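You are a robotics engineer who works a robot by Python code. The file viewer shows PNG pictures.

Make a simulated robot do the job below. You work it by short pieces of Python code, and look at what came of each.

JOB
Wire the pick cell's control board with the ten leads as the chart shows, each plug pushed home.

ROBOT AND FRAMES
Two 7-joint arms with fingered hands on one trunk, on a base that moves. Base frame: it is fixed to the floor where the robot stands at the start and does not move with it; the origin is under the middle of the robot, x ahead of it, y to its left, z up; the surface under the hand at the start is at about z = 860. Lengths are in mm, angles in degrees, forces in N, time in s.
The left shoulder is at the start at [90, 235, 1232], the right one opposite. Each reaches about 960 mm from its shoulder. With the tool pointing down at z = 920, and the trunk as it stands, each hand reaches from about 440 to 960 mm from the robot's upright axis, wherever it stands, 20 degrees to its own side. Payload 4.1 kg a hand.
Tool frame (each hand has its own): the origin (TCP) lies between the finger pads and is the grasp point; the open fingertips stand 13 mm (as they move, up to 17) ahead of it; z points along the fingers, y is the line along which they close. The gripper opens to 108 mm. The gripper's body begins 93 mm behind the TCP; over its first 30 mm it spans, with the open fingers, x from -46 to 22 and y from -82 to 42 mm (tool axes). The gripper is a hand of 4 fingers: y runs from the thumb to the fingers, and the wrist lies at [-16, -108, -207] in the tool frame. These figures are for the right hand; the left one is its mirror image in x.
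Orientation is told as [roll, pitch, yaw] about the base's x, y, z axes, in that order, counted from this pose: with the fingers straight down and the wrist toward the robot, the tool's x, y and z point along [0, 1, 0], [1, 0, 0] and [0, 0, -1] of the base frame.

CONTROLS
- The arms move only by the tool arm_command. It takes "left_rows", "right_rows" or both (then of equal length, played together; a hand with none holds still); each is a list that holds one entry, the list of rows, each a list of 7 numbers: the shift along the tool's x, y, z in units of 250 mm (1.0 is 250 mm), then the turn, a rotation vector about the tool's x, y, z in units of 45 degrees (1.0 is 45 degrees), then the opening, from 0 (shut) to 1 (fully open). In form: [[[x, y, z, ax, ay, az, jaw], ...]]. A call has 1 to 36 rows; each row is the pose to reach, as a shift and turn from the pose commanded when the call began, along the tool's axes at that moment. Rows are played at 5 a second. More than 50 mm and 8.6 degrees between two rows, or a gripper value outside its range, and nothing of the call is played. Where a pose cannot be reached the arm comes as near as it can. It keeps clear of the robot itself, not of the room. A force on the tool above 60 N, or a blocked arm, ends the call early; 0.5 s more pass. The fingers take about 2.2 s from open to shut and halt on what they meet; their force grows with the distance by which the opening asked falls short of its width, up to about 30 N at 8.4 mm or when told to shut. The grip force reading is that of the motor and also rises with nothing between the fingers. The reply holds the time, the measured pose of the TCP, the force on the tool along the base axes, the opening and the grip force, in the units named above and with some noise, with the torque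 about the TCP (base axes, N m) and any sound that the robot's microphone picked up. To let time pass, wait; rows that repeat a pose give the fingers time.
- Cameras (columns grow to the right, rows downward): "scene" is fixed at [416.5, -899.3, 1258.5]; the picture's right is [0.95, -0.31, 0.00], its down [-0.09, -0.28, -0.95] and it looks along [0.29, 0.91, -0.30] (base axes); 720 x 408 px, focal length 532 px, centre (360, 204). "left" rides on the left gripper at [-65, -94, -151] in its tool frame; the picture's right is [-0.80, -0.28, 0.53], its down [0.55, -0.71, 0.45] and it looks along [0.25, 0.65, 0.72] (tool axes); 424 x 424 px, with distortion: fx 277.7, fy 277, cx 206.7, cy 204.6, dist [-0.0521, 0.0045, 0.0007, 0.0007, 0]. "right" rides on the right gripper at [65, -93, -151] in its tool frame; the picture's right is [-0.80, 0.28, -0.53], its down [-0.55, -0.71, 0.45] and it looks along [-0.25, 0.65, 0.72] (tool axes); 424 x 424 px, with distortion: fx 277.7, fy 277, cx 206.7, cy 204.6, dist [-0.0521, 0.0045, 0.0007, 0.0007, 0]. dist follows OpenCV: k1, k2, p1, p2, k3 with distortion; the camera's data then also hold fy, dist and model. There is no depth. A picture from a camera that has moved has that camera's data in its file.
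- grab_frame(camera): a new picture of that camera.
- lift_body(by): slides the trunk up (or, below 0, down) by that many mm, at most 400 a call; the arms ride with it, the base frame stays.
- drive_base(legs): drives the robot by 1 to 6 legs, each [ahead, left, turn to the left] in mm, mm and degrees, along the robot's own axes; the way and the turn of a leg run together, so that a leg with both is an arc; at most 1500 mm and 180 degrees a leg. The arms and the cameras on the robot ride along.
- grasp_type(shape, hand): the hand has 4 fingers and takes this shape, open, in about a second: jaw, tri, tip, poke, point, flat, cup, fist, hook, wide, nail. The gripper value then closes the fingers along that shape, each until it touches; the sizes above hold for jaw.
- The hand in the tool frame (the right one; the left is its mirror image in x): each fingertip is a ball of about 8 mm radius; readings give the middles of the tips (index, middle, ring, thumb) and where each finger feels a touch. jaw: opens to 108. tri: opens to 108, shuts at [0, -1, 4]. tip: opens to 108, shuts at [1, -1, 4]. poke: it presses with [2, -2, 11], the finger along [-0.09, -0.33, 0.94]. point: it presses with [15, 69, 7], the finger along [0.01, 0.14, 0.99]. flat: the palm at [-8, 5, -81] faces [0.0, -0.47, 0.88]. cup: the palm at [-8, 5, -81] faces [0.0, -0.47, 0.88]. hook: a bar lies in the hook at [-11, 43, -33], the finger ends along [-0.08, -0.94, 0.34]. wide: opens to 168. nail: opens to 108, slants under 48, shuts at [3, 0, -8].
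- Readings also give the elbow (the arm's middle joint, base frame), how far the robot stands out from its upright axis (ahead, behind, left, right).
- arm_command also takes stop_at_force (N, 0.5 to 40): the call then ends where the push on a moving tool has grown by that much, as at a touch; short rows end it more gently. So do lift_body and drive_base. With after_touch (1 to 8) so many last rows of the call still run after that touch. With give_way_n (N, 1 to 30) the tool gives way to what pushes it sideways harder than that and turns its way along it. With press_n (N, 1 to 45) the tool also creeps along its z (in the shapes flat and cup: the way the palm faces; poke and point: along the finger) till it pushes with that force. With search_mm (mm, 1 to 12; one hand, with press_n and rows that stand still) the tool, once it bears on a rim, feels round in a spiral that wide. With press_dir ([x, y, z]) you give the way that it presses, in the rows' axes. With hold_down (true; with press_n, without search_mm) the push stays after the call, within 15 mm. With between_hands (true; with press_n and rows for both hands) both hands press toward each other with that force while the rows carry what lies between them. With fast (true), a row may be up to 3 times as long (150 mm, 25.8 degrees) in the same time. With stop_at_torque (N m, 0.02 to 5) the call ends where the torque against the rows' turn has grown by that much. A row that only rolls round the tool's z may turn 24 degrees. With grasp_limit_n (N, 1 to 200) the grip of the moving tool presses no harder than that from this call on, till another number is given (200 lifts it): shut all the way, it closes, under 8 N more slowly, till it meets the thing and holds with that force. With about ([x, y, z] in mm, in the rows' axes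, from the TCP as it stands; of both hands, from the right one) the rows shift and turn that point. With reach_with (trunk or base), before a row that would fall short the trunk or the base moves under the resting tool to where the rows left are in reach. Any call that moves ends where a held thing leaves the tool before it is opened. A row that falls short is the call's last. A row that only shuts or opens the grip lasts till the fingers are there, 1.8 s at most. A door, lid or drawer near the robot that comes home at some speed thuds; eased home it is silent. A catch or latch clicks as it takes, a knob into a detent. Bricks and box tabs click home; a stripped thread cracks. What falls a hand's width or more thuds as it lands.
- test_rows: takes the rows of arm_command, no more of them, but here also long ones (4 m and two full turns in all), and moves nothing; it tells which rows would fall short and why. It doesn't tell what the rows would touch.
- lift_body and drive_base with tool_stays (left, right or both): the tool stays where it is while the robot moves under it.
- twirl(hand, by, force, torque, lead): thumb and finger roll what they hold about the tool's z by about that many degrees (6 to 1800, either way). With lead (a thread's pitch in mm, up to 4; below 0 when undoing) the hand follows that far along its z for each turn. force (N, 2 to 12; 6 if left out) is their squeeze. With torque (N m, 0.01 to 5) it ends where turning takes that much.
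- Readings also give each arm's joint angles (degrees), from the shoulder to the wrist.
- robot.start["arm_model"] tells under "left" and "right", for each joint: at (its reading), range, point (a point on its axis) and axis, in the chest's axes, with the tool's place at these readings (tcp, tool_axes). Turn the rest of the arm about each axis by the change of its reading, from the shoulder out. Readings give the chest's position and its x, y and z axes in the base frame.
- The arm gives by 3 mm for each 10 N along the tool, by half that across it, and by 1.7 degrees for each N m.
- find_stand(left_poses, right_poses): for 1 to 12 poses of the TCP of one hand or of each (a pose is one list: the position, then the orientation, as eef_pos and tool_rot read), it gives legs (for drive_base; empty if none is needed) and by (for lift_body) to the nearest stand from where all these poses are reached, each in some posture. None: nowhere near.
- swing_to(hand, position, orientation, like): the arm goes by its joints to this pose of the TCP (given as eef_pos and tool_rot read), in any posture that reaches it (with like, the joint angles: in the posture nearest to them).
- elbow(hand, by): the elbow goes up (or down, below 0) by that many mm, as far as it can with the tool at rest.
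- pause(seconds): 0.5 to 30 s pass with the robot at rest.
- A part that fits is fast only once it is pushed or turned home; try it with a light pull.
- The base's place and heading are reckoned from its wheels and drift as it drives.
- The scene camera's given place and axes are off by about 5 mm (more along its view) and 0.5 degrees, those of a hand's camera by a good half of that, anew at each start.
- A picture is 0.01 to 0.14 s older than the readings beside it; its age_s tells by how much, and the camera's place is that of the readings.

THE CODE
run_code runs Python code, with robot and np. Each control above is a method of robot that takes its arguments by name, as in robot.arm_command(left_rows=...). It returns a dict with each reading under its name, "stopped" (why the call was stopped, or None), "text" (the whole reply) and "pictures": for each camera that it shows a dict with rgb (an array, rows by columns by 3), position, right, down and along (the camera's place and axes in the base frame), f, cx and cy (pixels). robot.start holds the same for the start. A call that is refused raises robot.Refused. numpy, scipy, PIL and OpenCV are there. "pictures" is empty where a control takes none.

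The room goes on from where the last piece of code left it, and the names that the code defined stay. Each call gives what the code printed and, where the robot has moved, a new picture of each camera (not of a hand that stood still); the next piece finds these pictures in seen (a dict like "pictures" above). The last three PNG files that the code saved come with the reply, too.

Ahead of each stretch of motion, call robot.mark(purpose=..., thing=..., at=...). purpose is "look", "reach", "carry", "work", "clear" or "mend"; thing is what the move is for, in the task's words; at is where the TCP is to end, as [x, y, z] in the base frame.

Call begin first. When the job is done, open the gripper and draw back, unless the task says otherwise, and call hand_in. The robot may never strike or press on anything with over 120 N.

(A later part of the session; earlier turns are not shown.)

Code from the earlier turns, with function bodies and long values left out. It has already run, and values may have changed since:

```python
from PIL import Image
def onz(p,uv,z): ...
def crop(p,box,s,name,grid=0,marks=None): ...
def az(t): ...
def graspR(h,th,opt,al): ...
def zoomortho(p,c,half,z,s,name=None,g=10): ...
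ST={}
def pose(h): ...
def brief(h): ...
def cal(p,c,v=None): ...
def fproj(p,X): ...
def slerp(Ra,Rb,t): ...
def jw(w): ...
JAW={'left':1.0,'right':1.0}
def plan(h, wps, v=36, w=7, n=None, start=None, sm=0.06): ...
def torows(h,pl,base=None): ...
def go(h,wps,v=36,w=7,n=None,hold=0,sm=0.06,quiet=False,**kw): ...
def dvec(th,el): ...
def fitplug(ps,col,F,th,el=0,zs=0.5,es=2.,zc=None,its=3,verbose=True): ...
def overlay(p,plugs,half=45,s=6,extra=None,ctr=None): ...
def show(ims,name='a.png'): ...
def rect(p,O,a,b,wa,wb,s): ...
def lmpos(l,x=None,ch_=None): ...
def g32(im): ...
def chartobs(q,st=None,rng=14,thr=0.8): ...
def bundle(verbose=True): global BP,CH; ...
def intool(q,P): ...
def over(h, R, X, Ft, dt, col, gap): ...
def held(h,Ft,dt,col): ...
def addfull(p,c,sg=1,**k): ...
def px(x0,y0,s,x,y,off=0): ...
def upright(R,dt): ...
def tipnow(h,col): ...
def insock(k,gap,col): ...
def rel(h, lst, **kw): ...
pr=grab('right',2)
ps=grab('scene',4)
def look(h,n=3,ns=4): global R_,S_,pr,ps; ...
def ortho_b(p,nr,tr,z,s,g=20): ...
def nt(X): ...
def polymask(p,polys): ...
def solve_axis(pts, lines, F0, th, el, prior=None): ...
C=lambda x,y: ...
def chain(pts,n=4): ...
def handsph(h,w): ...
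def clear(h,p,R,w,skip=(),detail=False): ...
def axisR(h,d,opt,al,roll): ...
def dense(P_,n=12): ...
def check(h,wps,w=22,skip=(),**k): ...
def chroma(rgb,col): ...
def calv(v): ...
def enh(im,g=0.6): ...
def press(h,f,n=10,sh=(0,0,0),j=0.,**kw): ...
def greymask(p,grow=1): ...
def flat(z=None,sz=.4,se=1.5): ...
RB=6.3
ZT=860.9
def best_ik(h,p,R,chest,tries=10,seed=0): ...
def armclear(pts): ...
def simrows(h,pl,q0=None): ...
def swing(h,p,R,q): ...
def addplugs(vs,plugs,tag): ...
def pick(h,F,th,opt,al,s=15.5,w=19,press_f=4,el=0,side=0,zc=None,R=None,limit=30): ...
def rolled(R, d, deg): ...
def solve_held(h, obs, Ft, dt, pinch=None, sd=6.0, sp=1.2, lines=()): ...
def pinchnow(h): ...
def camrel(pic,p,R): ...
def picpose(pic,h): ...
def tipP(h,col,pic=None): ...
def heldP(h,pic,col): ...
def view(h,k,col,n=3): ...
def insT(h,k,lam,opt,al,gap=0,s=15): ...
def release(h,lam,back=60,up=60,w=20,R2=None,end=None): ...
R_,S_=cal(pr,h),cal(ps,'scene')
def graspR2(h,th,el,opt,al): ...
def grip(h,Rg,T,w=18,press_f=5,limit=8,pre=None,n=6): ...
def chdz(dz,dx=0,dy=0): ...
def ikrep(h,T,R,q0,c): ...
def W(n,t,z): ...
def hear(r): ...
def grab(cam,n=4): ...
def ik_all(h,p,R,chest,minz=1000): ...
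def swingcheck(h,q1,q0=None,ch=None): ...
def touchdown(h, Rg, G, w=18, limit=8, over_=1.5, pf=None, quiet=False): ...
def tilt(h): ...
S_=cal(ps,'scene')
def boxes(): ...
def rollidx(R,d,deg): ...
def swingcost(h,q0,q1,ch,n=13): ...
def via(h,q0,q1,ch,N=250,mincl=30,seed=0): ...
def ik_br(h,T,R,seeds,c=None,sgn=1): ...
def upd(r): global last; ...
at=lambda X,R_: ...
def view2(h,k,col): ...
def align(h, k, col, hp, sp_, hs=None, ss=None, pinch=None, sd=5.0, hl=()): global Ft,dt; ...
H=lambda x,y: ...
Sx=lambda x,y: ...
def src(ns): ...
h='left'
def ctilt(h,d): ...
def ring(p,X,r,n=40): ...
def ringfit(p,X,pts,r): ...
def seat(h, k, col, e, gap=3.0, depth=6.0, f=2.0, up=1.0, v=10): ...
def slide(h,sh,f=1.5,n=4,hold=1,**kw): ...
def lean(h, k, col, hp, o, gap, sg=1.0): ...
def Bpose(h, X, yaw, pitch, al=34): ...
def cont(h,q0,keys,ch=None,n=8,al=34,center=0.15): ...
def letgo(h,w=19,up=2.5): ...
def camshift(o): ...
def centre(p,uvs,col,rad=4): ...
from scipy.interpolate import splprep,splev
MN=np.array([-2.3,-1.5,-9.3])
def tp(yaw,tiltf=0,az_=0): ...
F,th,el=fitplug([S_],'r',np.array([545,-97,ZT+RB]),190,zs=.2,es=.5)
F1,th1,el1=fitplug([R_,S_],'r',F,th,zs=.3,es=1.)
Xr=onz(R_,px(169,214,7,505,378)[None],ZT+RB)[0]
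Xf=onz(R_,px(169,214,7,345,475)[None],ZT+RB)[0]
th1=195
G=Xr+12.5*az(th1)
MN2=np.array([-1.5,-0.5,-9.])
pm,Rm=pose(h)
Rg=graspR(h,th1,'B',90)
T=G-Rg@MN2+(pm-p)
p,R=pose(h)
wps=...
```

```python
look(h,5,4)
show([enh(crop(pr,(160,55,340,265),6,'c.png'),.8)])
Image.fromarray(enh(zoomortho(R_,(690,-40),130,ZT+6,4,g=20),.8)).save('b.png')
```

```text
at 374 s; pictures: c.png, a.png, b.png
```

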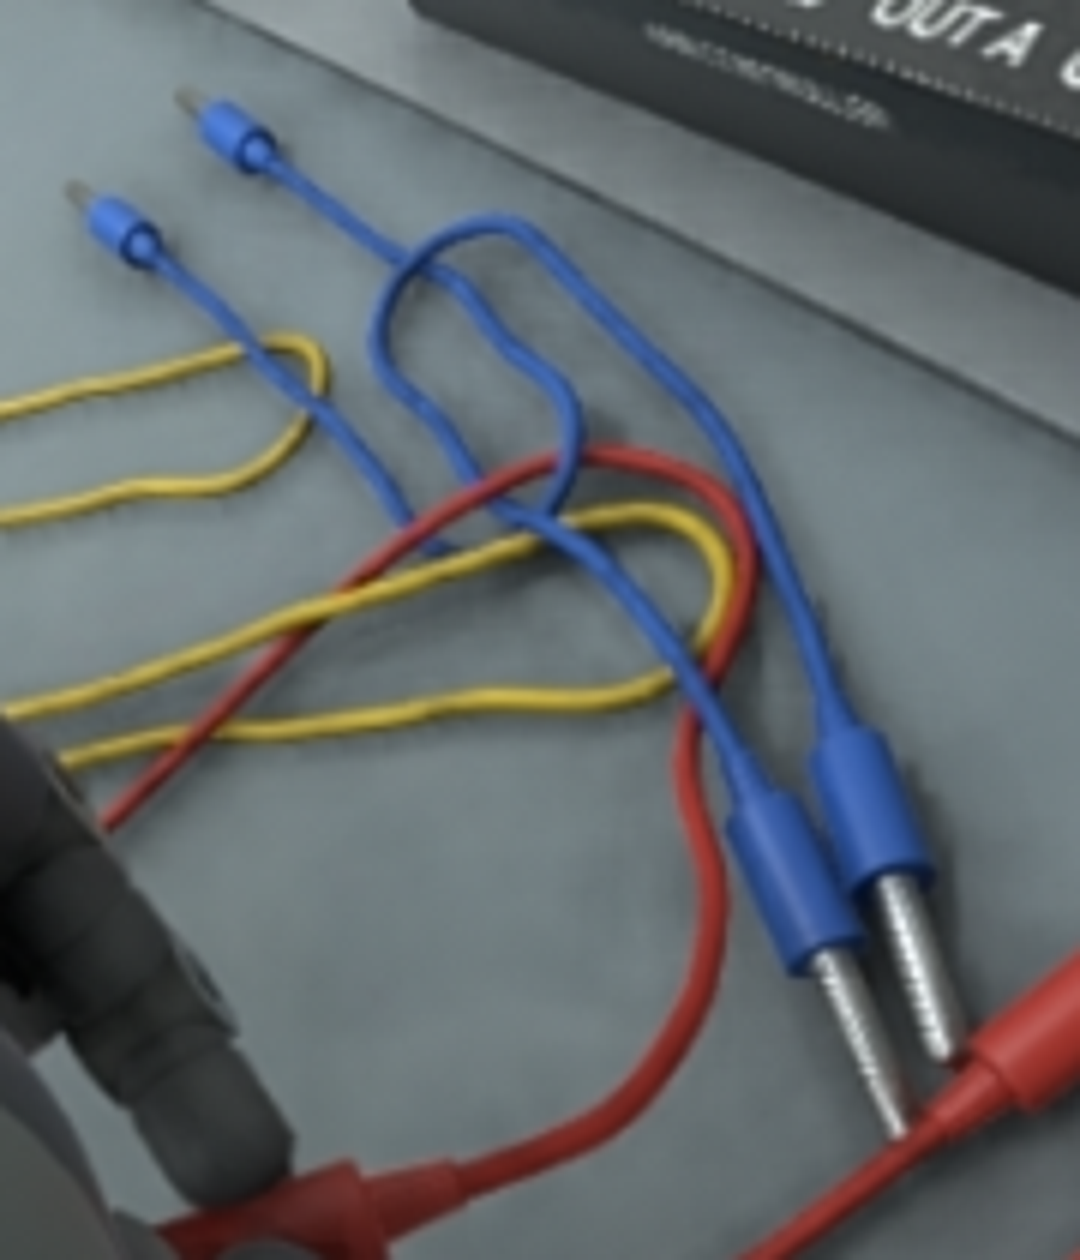

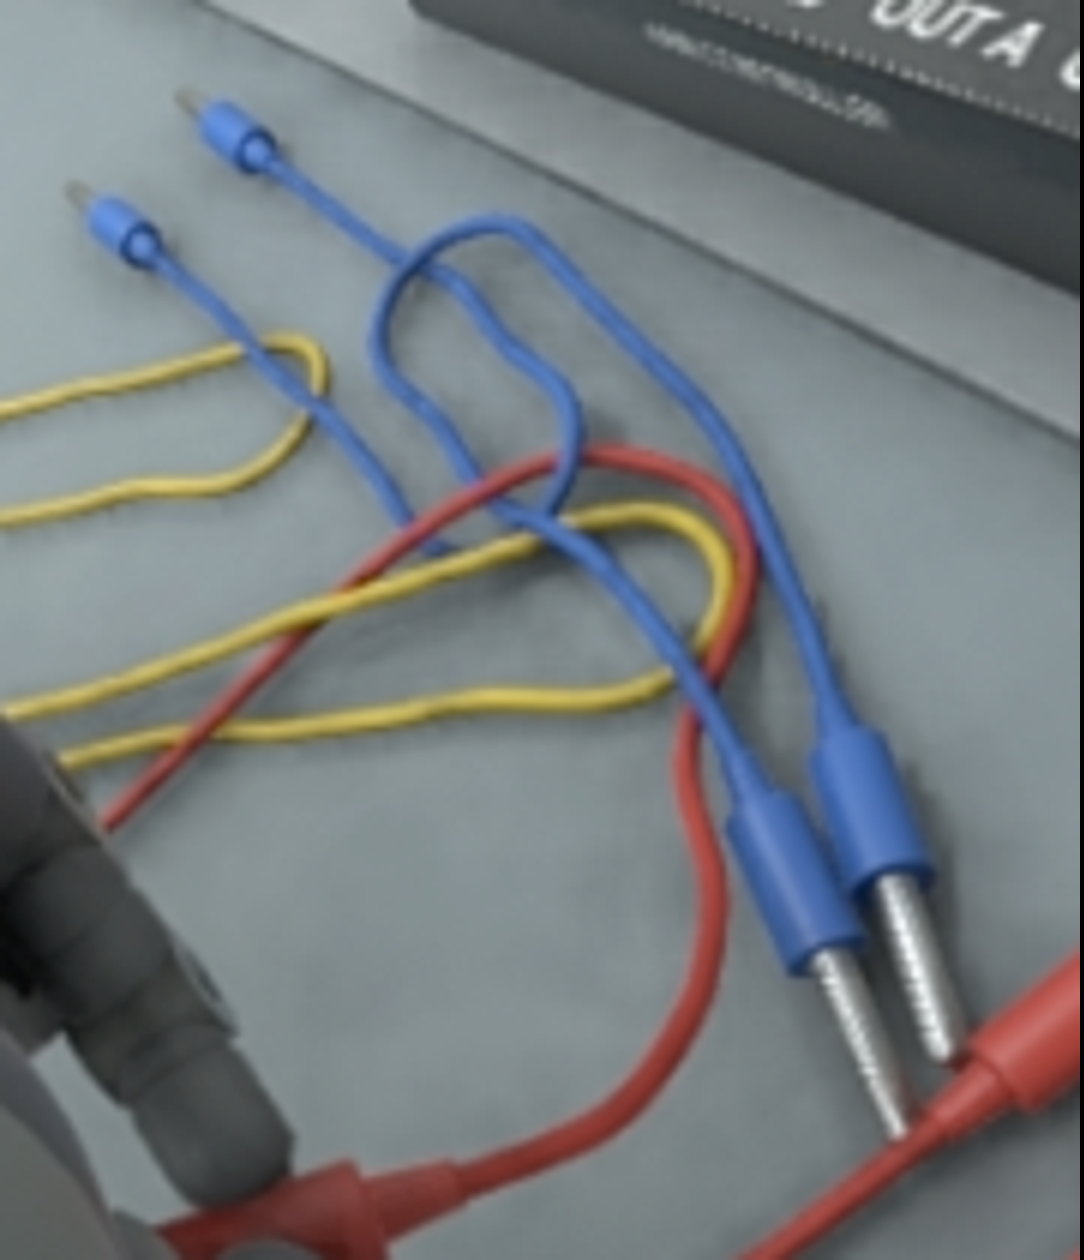

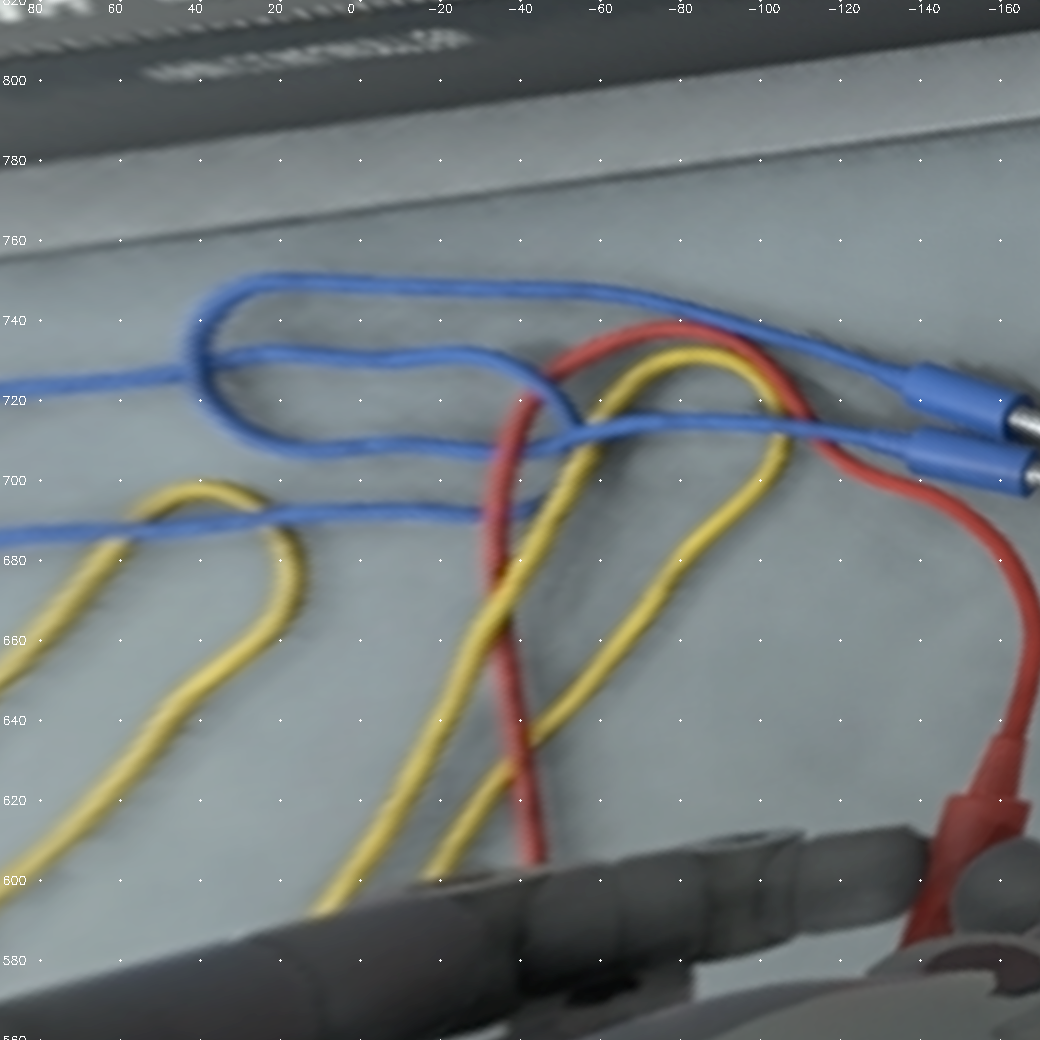

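```python
def ok(h,wps,**k):
    pl=plan(h,wps,**k); rows=torows(h,pl); n=len(rows)
    if n>36: rows=[rows[int(round(i))] for i in np.linspace(0,n-1,36)]
    t=robot.test_rows(**{h+'_rows':[rows]}); good='every row' in t['text']; print(n,'rows:',t['text'].split('\n')[0][:400]); return good
wps=[(np.array([680,-185,1000.]),tp(68),0.),(np.array([735,-135,1070.]),tp(52,5),0.),(np.array([765,-85,1140.]),tp(42,12),0.)]
simrows(h,plan(h,wps,v=26))
if ok(h,wps,v=26):
    robot.mark(purpose='work',thing='draw the red lead out of the pile',at=[765,-85,1140])
    go(h,wps,v=26); tilt(h); look(h,2,4); crop(ps,(240,60,470,330),5,'c.png')
```

```text
sim: q [112, 17, -97, 77, -106, 90, -53] worst 0 minmarg 5 arm 237 maxstep 5 elbow [ 574.  152. 1459.]
13 rows: left hand would fall short: row 3, 4, 5, 6, 7, 8, 9, 10, 11, 12, 13 (row 3: the arm would meet the other arm; short by 25.0 mm and 6.0 degrees; another posture of the arm reaches the last pose; with reach_with the robot looks for a place from which the rows are in reach)
at 374 s; pictures: scene
```

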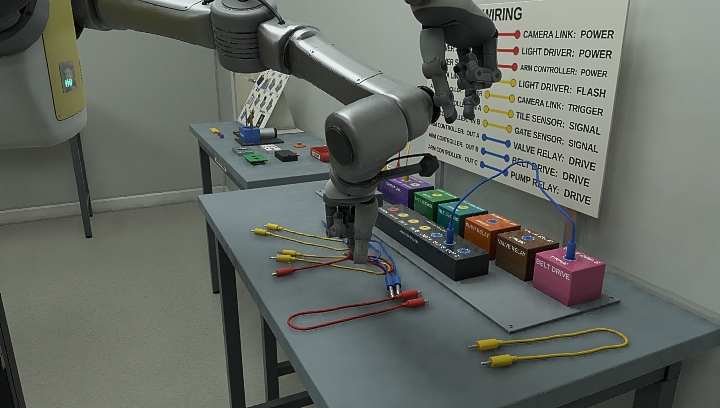

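```python
def go2(wl,wr,v=36,w=7,test_only=False,**kw):
    n=max(len(plan('left',wl,v=v,w=w)),len(plan('right',wr,v=v,w=w)))
    a,b=plan('left',wl,v=v,w=w,n=n),plan('right',wr,v=v,w=w,n=n); A,B=torows('left',a),torows('right',b)
    t=robot.test_rows(left_rows=[A],right_rows=[B]); print(n,'rows',t['text'].split('\n')[0][:400])
    if test_only or 'every row' not in t['text']: return False
    r=upd(robot.arm_command(left_rows=[A],right_rows=[B],**kw)); JAW['left']=a[-1][2]; JAW['right']=b[-1][2]; brief('left'); brief('right'); return True
pR,RR_=pose('right')
wr=[(pR+[-20,-120,20],RR_,None),(pR+[-30,-160,30],RR_,None)]
wl=[(np.array([660,-180,975.]),tp(70),0.)]+wps[1:]
robot.mark(purpose='work',thing='draw the red lead out of the pile',at=[765,-85,1140])
if go2(wl,wr,v=26):
    tilt(h); look(h,2,4); crop(ps,(240,60,470,330),5,'c.png')
```

```text
13 rows every row is in reach
t 377.7 left pos [763.7, -86.1, 1140.7] rot [-8.2, -8.8, 42.8] F [-0.4, -0.6, 0.0] T [0.03, 0.01, -0.02] open 7.3 grip 7.2 q [112.2, 16.7, -97.1, 78.0, -105.8, 90.3, -51.7] tips [-3.6, 9.9, -8.2] [-1.8, -12.5, -9.1] stopped None
   >> left_touch: [[1.2, 5.2, -2.4], -, -, [2.7, -6.6, -2.4]]
   >> left joints allow a turn about the tool's z of: [90.0, -240.0]
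   >> right joints allow a turn about the tool's z of: [160.0, -190.0]
t 377.7 right pos [708.4, -459.3, 1201.5] rot [-9.8, 0.2, 24.9] F [1.1, -0.3, 0.1] T [-0.02, 0.01, -0.02] open 22.8 grip 0.1 q [115.6, 103.1, -119.2, 122.3, 83.4, -41.8, 16.6] tips [-0.2, 18.4, 2.8] [-1.0, -19.0, 3.1] stopped None
   >> left_touch: [[1.2, 5.2, -2.4], -, -, [2.7, -6.6, -2.4]]
   >> left joints allow a turn about the tool's z of: [90.0, -240.0]
   >> right joints allow a turn about the tool's z of: [160.0, -190.0]
contact vec idx [ 4.8 -4.7  5.8] thumb [4.5 5.9 6.7] touch dist 11.9 tips 22.5
at 378 s; pictures: scene, right, left, c.png
```

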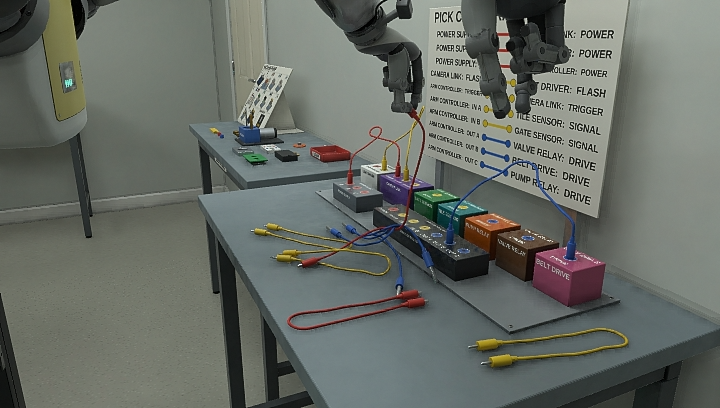

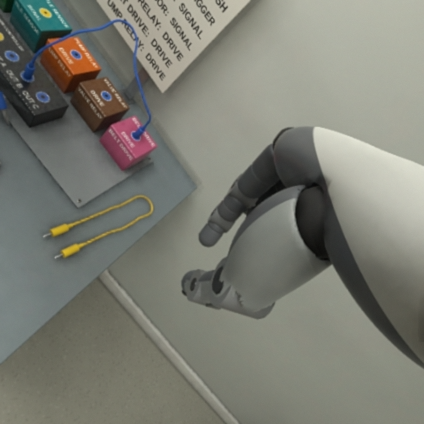

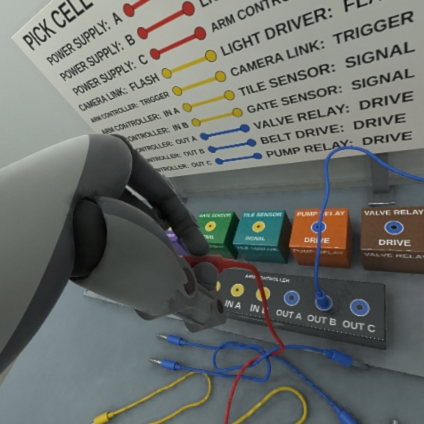

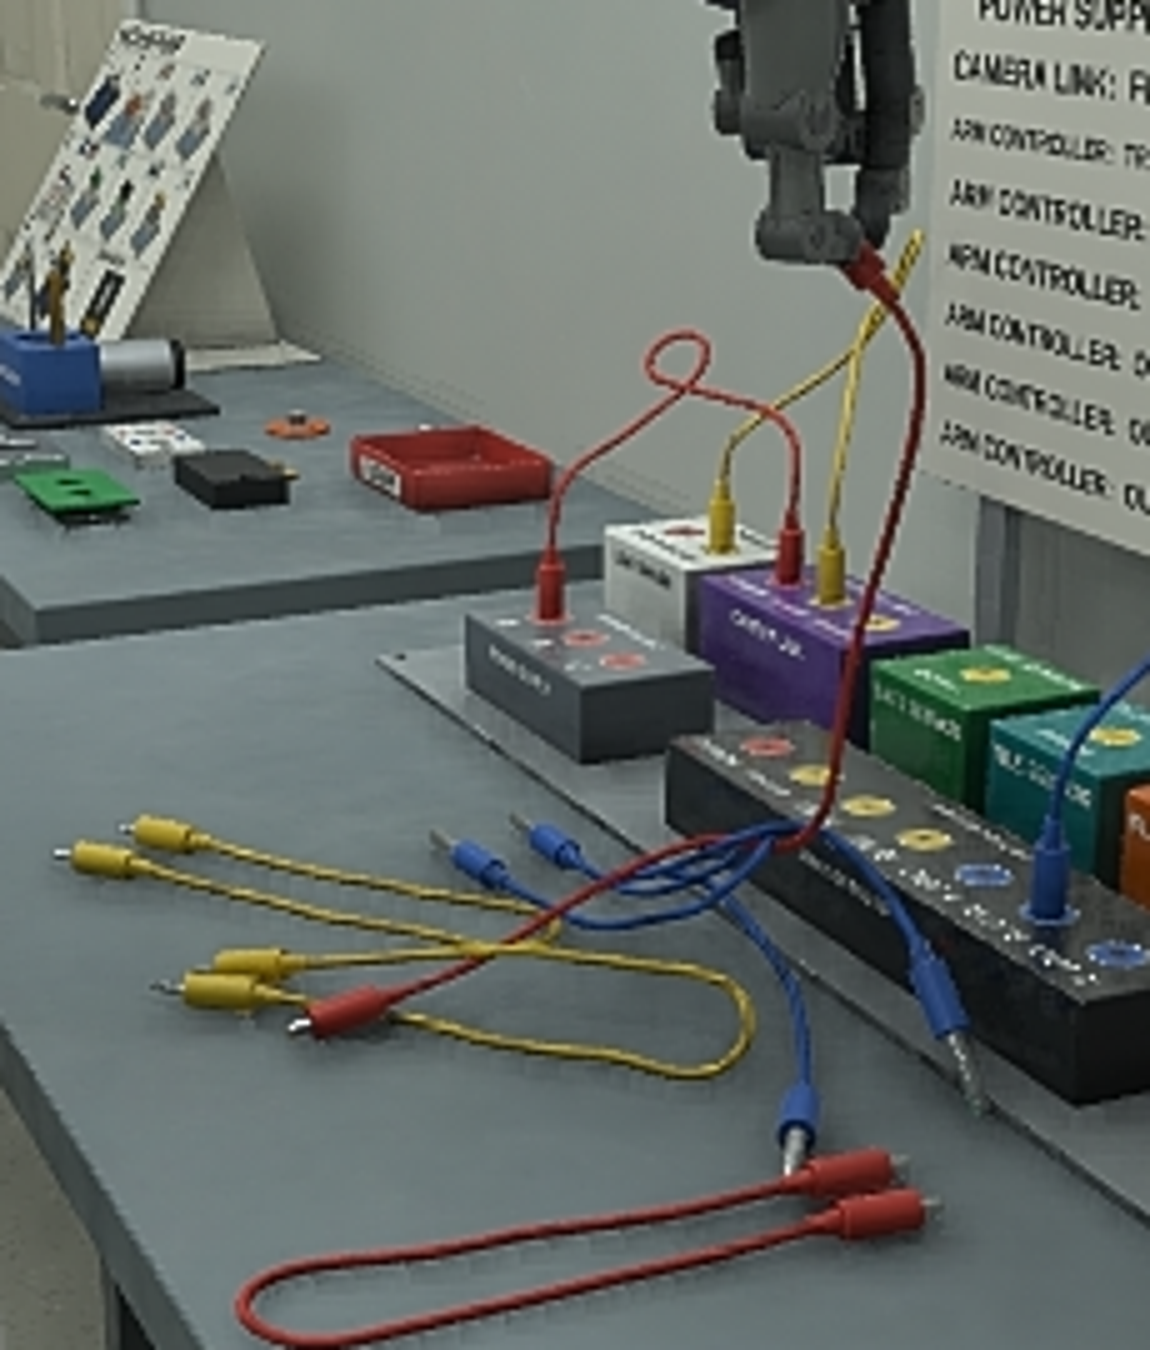

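```python
look(h,5,8)
show([enh(crop(pr,(165,225,265,305),9,'c.png'),.7),enh(crop(ps,(385,90,435,130),18,'c.png'),.7)],'a.png')
show([enh(crop(pr,(140,300,380,424),7,'c.png'),.8)],'b.png')
show([enh(crop(ps,(320,205,450,300),12,'c.png'),.8)],'c.png')
```

```text
at 378 s; pictures: a.png, b.png, c.png
```

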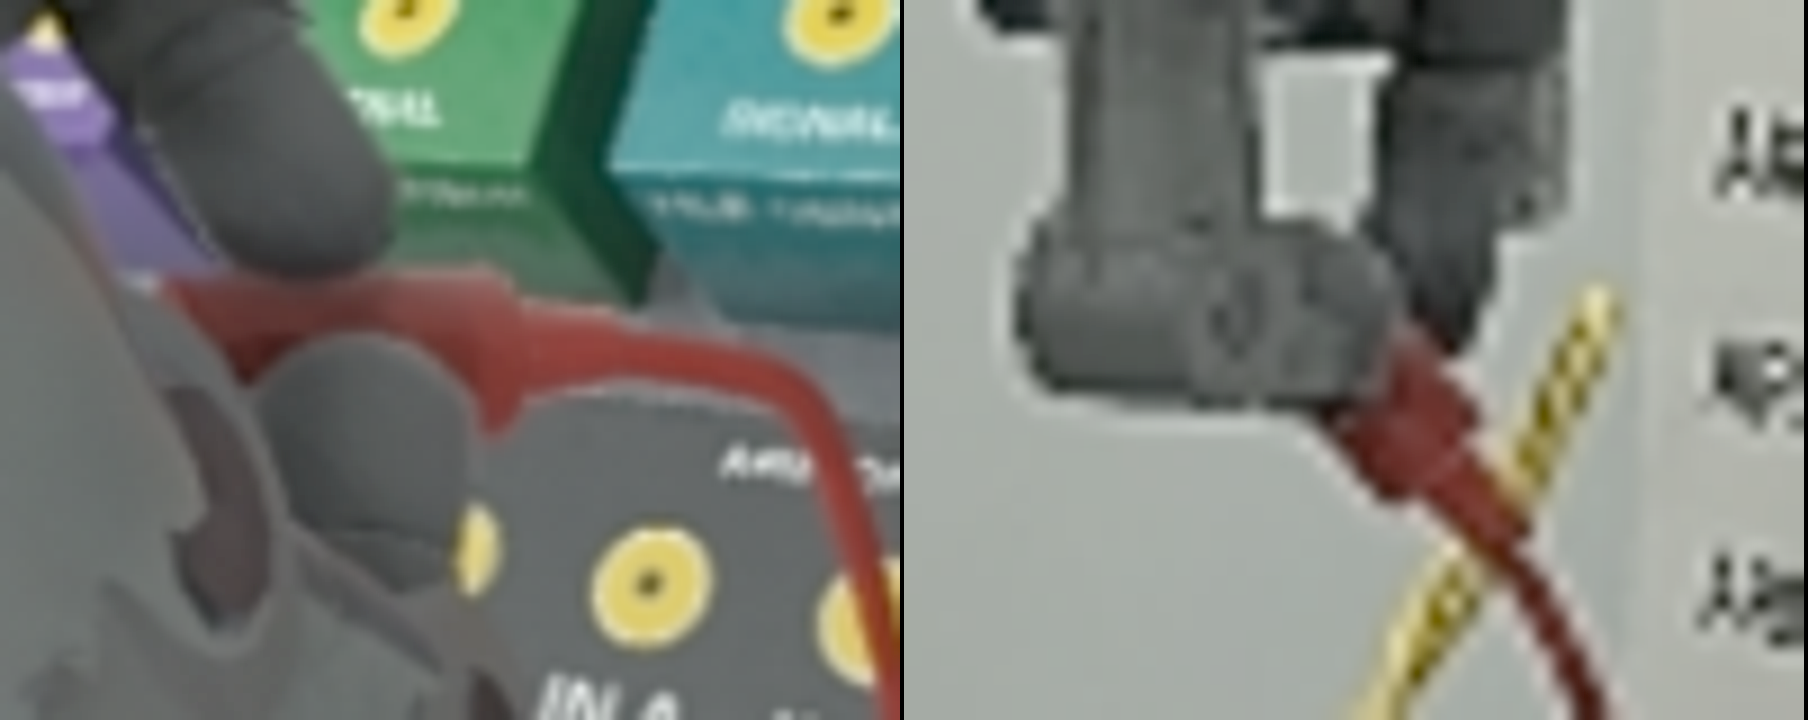

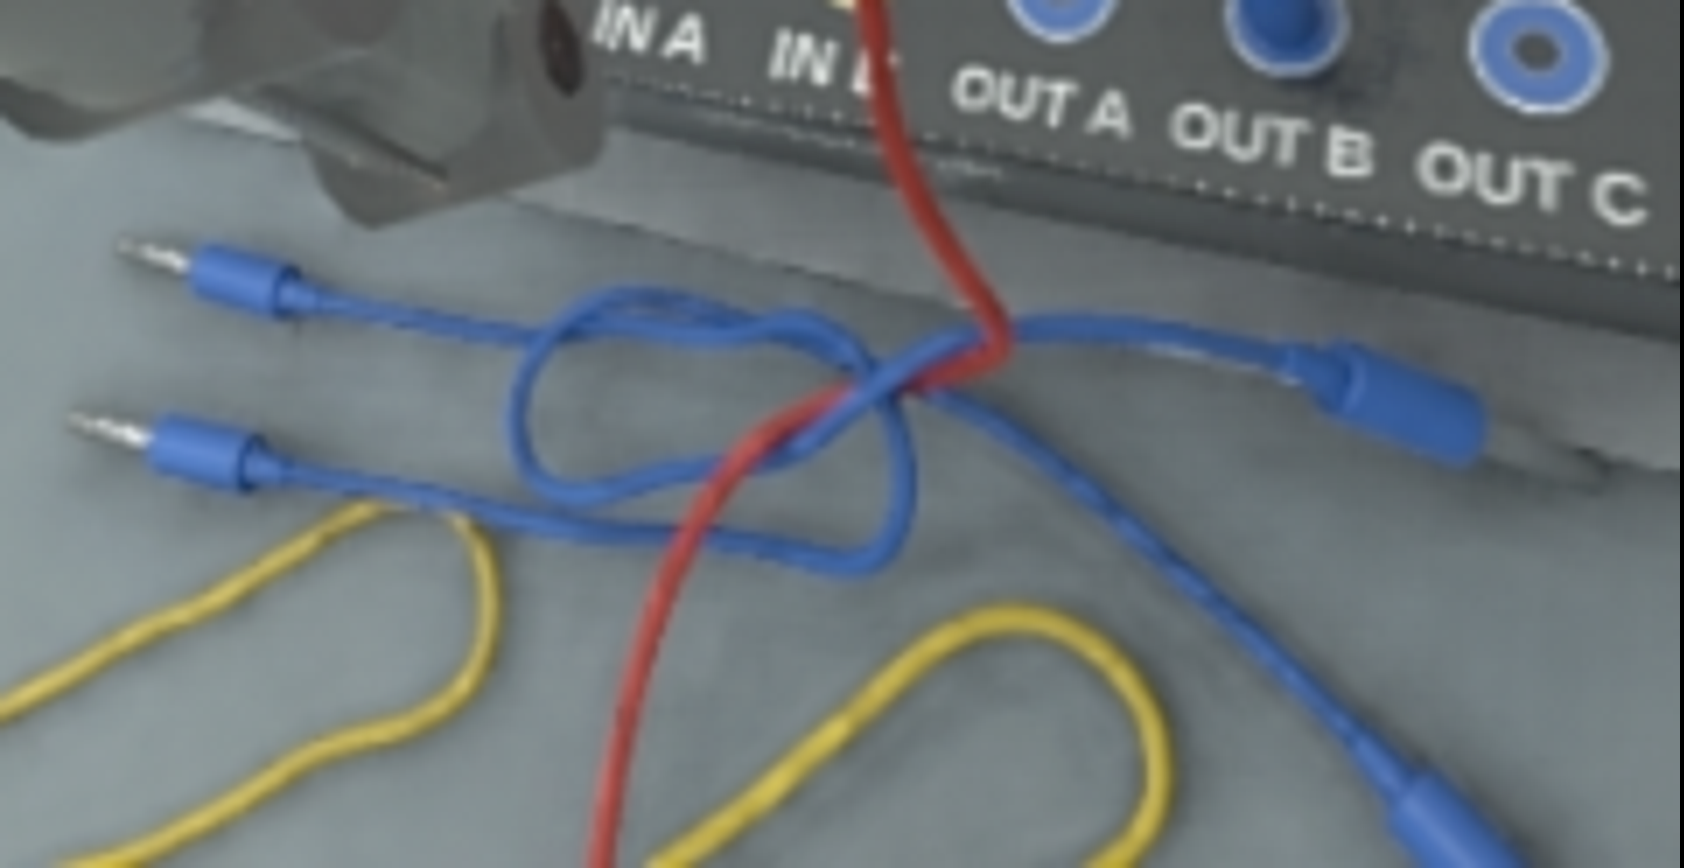

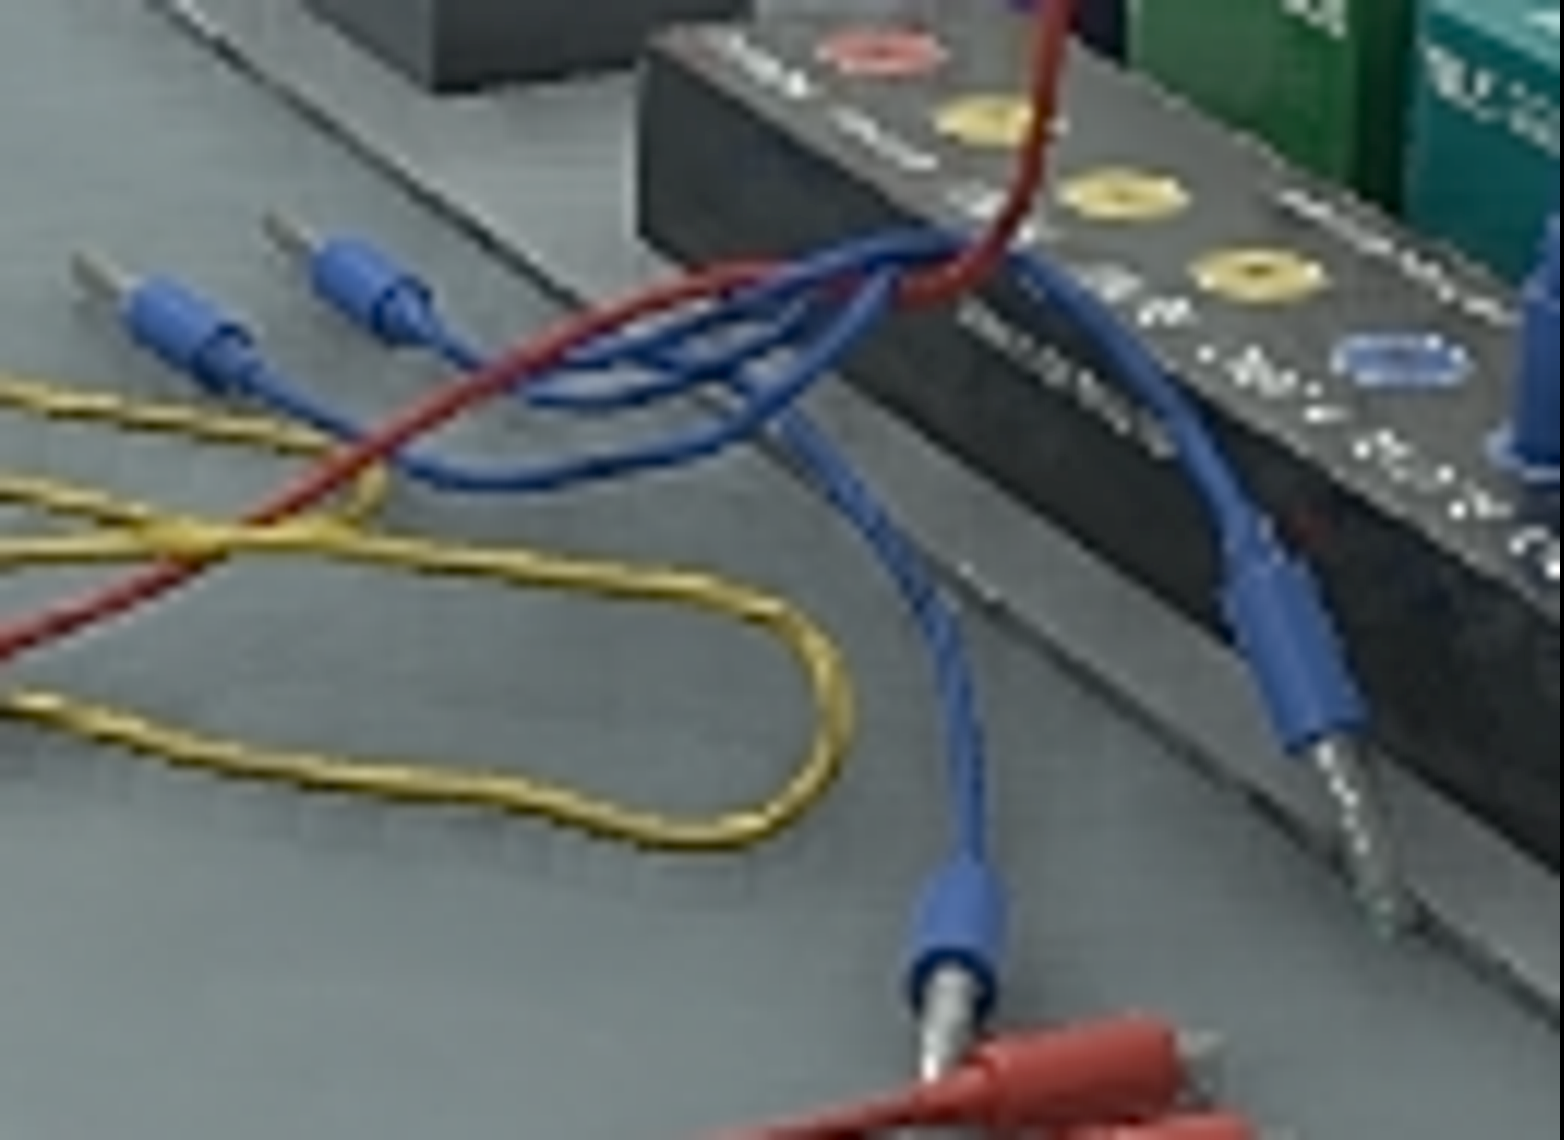

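```python
wps=[(np.array([775,-60,1200.]),tp(40,14),0.),(np.array([780,-40,1265.]),tp(38,16),0.)]
if ok(h,wps,v=24):
    robot.mark(purpose='work',thing='draw the red lead out of the pile',at=[780,-40,1265])
    go(h,wps,v=24); tilt(h); look(h,2,4); crop(ps,(240,0,470,330),4,'c.png')
```

```text
8 rows: every row is in reach
t 379.8 left pos [781.2, -39.2, 1265.1] rot [-9.9, -12.5, 39.1] F [0.0, 0.2, -0.4] T [-0.01, 0.02, -0.04] open 7.3 grip 7.2 q [120.5, 28.7, -94.5, 83.6, -104.6, 90.7, -61.9] tips [-3.6, 9.9, -8.2] [-1.8, -12.5, -9.1] stopped None
   >> left_touch: [[0.9, 5.5, -3.0], -, -, [1.4, -7.0, -2.6]]
   >> left joints allow a turn about the tool's z of: [90.0, -280.0]
   err [1.2 0.8 0.1] ang 0.1
contact vec idx [ 4.5 -4.4  5.2] thumb [3.2 5.5 6.5] touch dist 12.5 tips 22.5
at 382 s; pictures: scene, left, c.png
```

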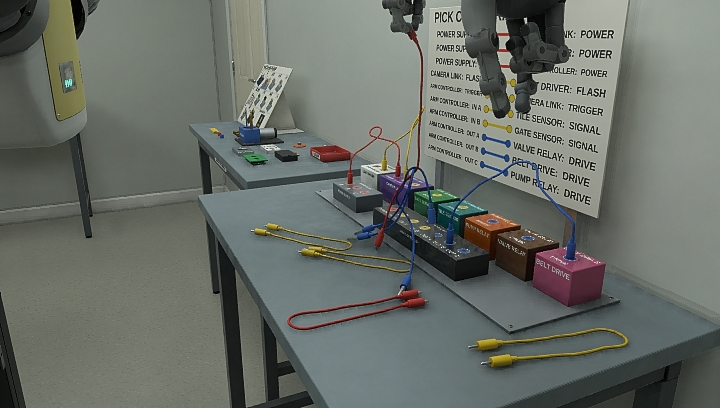

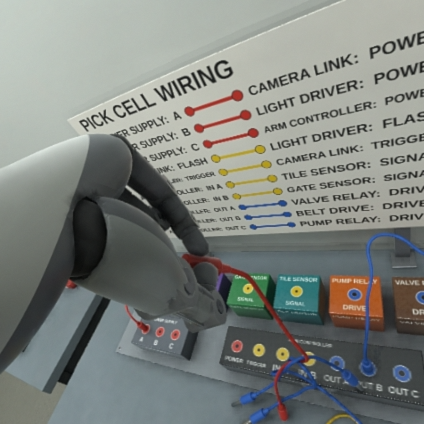

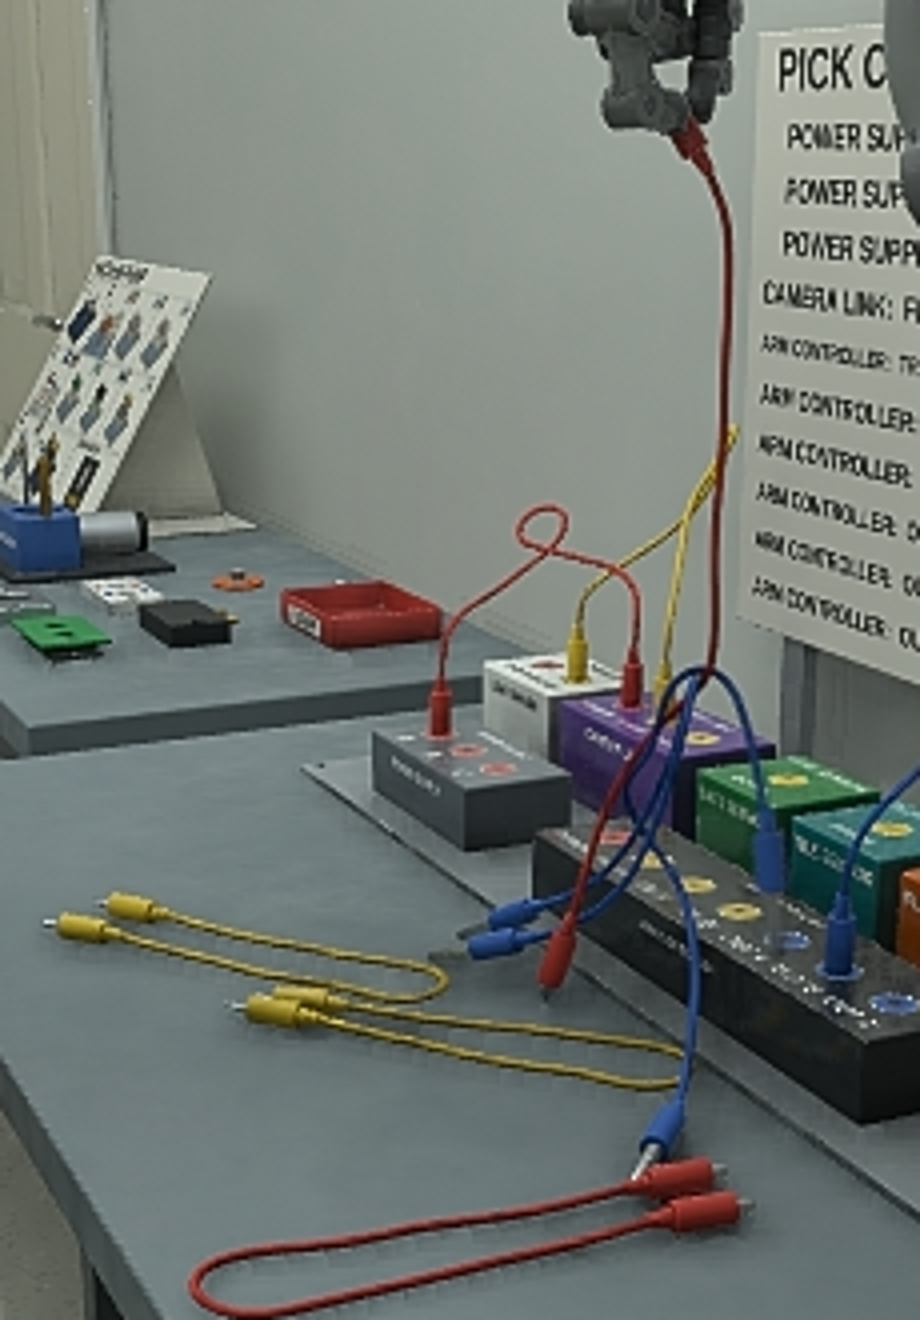

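```python
look(h,5,10); prr=grab('right',4)
show([enh(crop(pr,(220,320,380,424),9,'c.png'),.8)],'b.png')
show([enh(crop(ps,(335,150,465,300),8,'c.png',grid=10),.8)],'c.png')
show([enh(crop(prr,(0,0,160,200),5,'a.png'),.8)],'a.png')
```

```text
at 383 s; pictures: b.png, c.png, a.png
```

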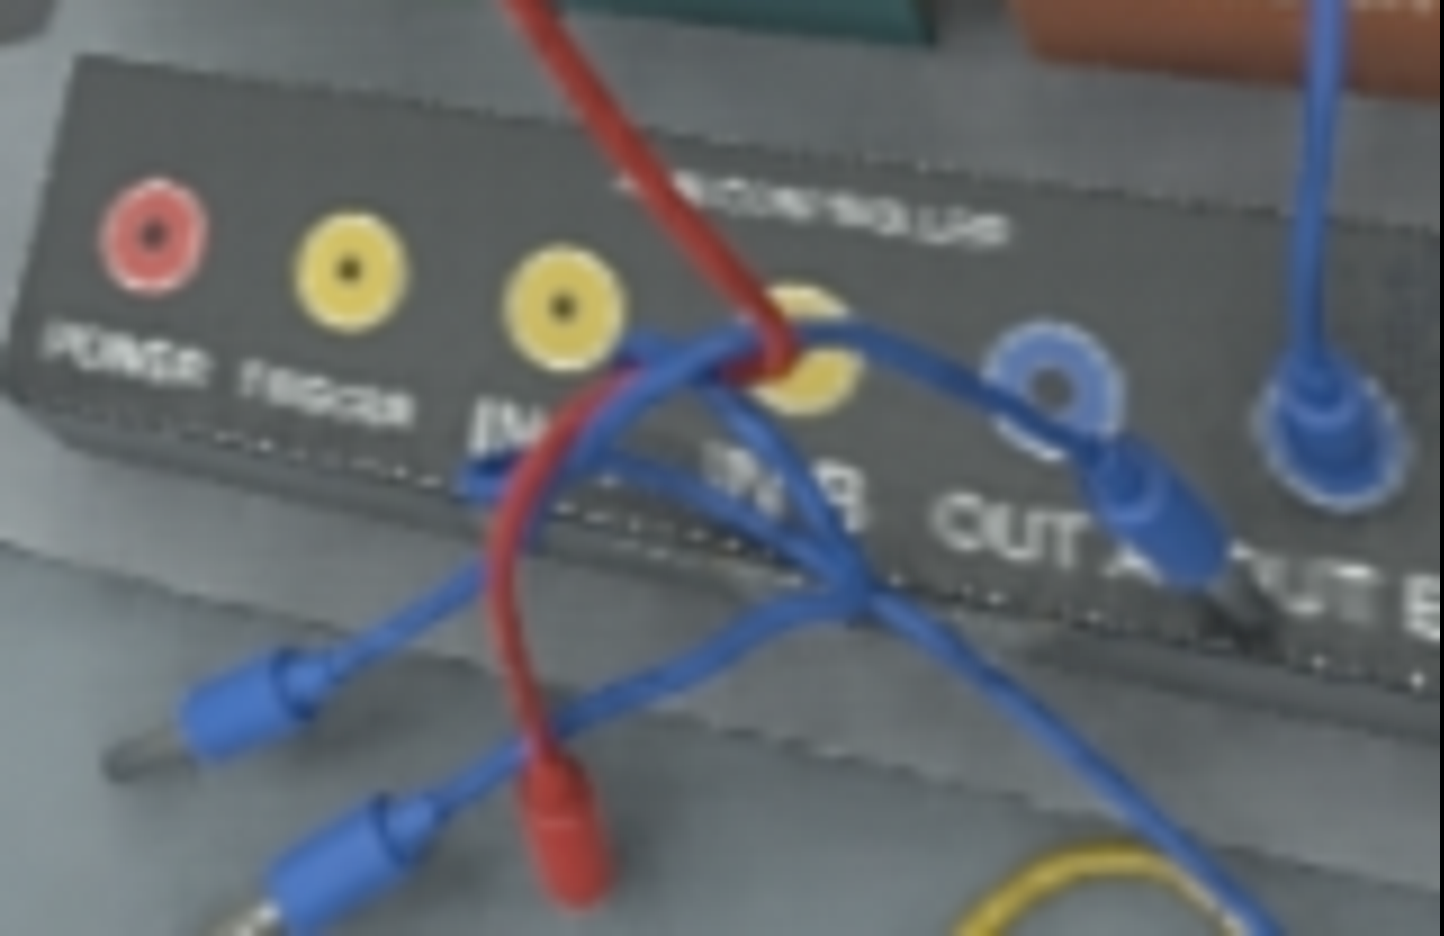

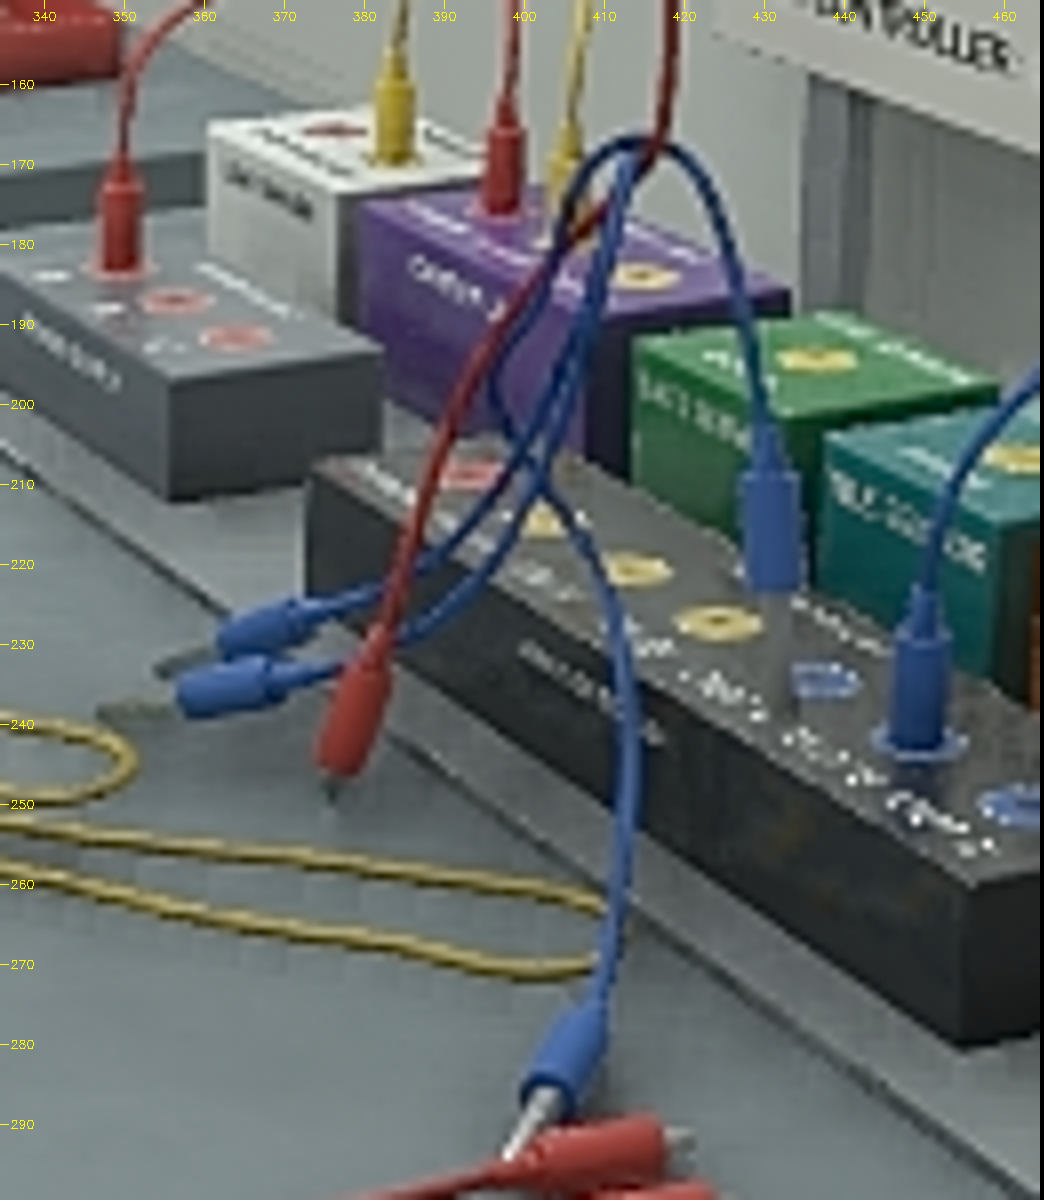

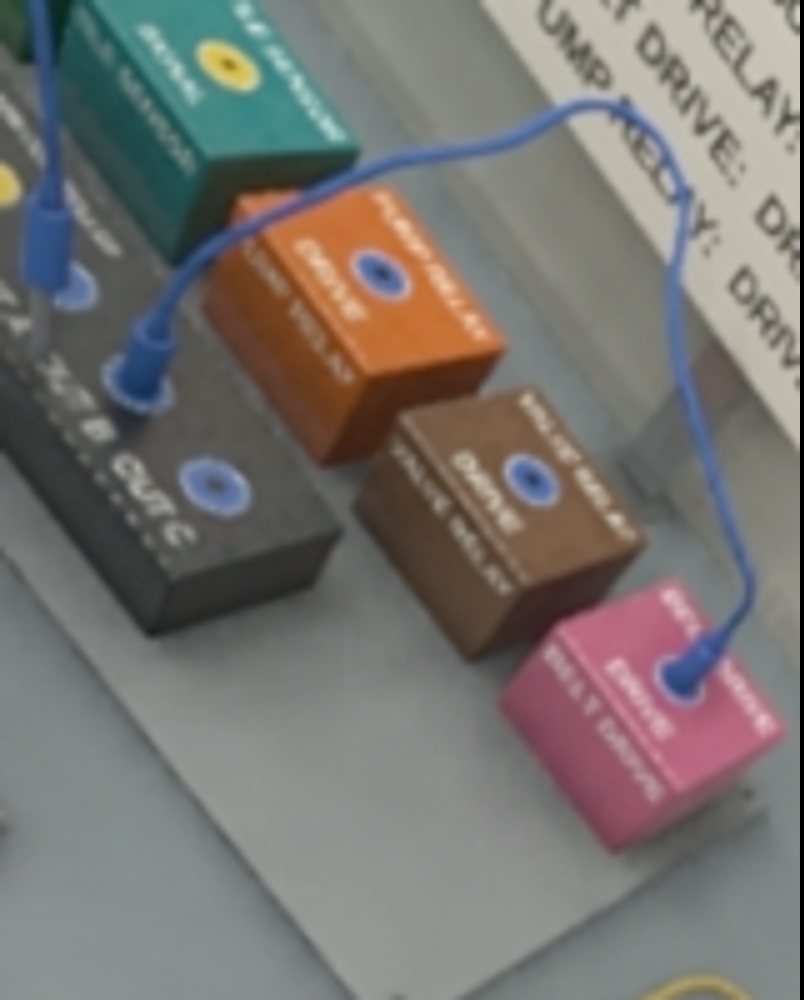

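```python
RRc=cal(prr,'right')
pts=[(S_,-25.5,px(335,150,8,770,470),.5),(S_,0,px(335,150,8,772,588),.5),(RRc,-25.5,px(0,0,5,48,208),.7),(RRc,0,px(0,0,5,45,285),.7),(RRc,29,px(0,0,5,40,352),1.),(R_,-25.5,px(220,320,9,1135,482),.7),(R_,29,px(220,320,9,1262,635),1.)]
Fh,thh_,elh=solve_axis(pts,[],np.array([800,-95,940.]),200,-80); dh=dvec(thh_,elh); print(dh)
# arch
As=centre(ps,[(450,222),(455,207),(466,196),(480,186),(497,173),(512,164),(524,161),(535,166),(538,180),(548,196),(562,210),(572,222),(573,238)],'b',3)
tck,_=splprep(As.T,s=1,k=3); Bs=np.array(splev(np.linspace(0,1,400),tck)).T
ARCH=[]
for a in [(165,305),(200,255),(270,215),(350,178),(420,158),(500,143),(560,115),(610,103),(660,140),(685,195),(675,270),(680,370),(715,470),(750,570),(735,625)]:
    a=px(0,0,5,*a); zs=np.arange(930,1120,1.); X=np.array([onz(RRc,a[None],z)[0] for z in zs]); d=np.linalg.norm(fproj(S_,X)[:,None]-Bs[None],axis=2).min(1)
    i=[j for j in range(1,len(d)-1) if d[j]<d[j-1] and d[j]<=d[j+1] and d[j]<2.5]; print([nt(X[j]).round().tolist() for j in i])
```

```text
F [805.9 -93.3 943.2] th,el [260.  -76.2] sd [0.5 0.6 0.7 4.7 1.4] res [-0.5  0.4 -0.4 -0.3  2.4 -0.4  0.5 -0.8 -0.6  1.9 -0.8  1.5 -0.4 -0.5]
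[-0.  -0.2 -1. ]
[[817.0, -213.0, 944.0]]
[[825.0, -211.0, 963.0]]
[[837.0, -219.0, 988.0]]
[[859.0, -221.0, 1004.0]]
[[879.0, -224.0, 1015.0]]
[[901.0, -231.0, 1028.0]]
[[922.0, -231.0, 1039.0]]
[[942.0, -231.0, 1044.0]]
[[1004.0, -217.0, 1010.0], [948.0, -249.0, 1048.0]]
[[948.0, -267.0, 1043.0]]
[[1033.0, -238.0, 958.0], [1028.0, -240.0, 962.0], [1024.0, -242.0, 965.0], [944.0, -282.0, 1024.0], [885.0, -311.0, 1068.0]]
[[921.0, -315.0, 1018.0], [842.0, -350.0, 1081.0]]
[[921.0, -347.0, 1004.0], [858.0, -370.0, 1057.0], [818.0, -384.0, 1090.0]]
[[934.0, -376.0, 979.0], [927.0, -378.0, 985.0], [815.0, -410.0, 1082.0], [798.0, -414.0, 1097.0]]
[[926.0, -389.0, 963.0], [834.0, -412.0, 1048.0], [831.0, -413.0, 1051.0], [828.0, -414.0, 1054.0], [825.0, -414.0, 1057.0], [821.0, -415.0, 1060.0], [819.0, -416.0, 1062.0], [817.0, -416.0, 1064.0], [774.0, -427.0, 1104.0]]
at 383 s; pictures: none, as the robot has not moved
```

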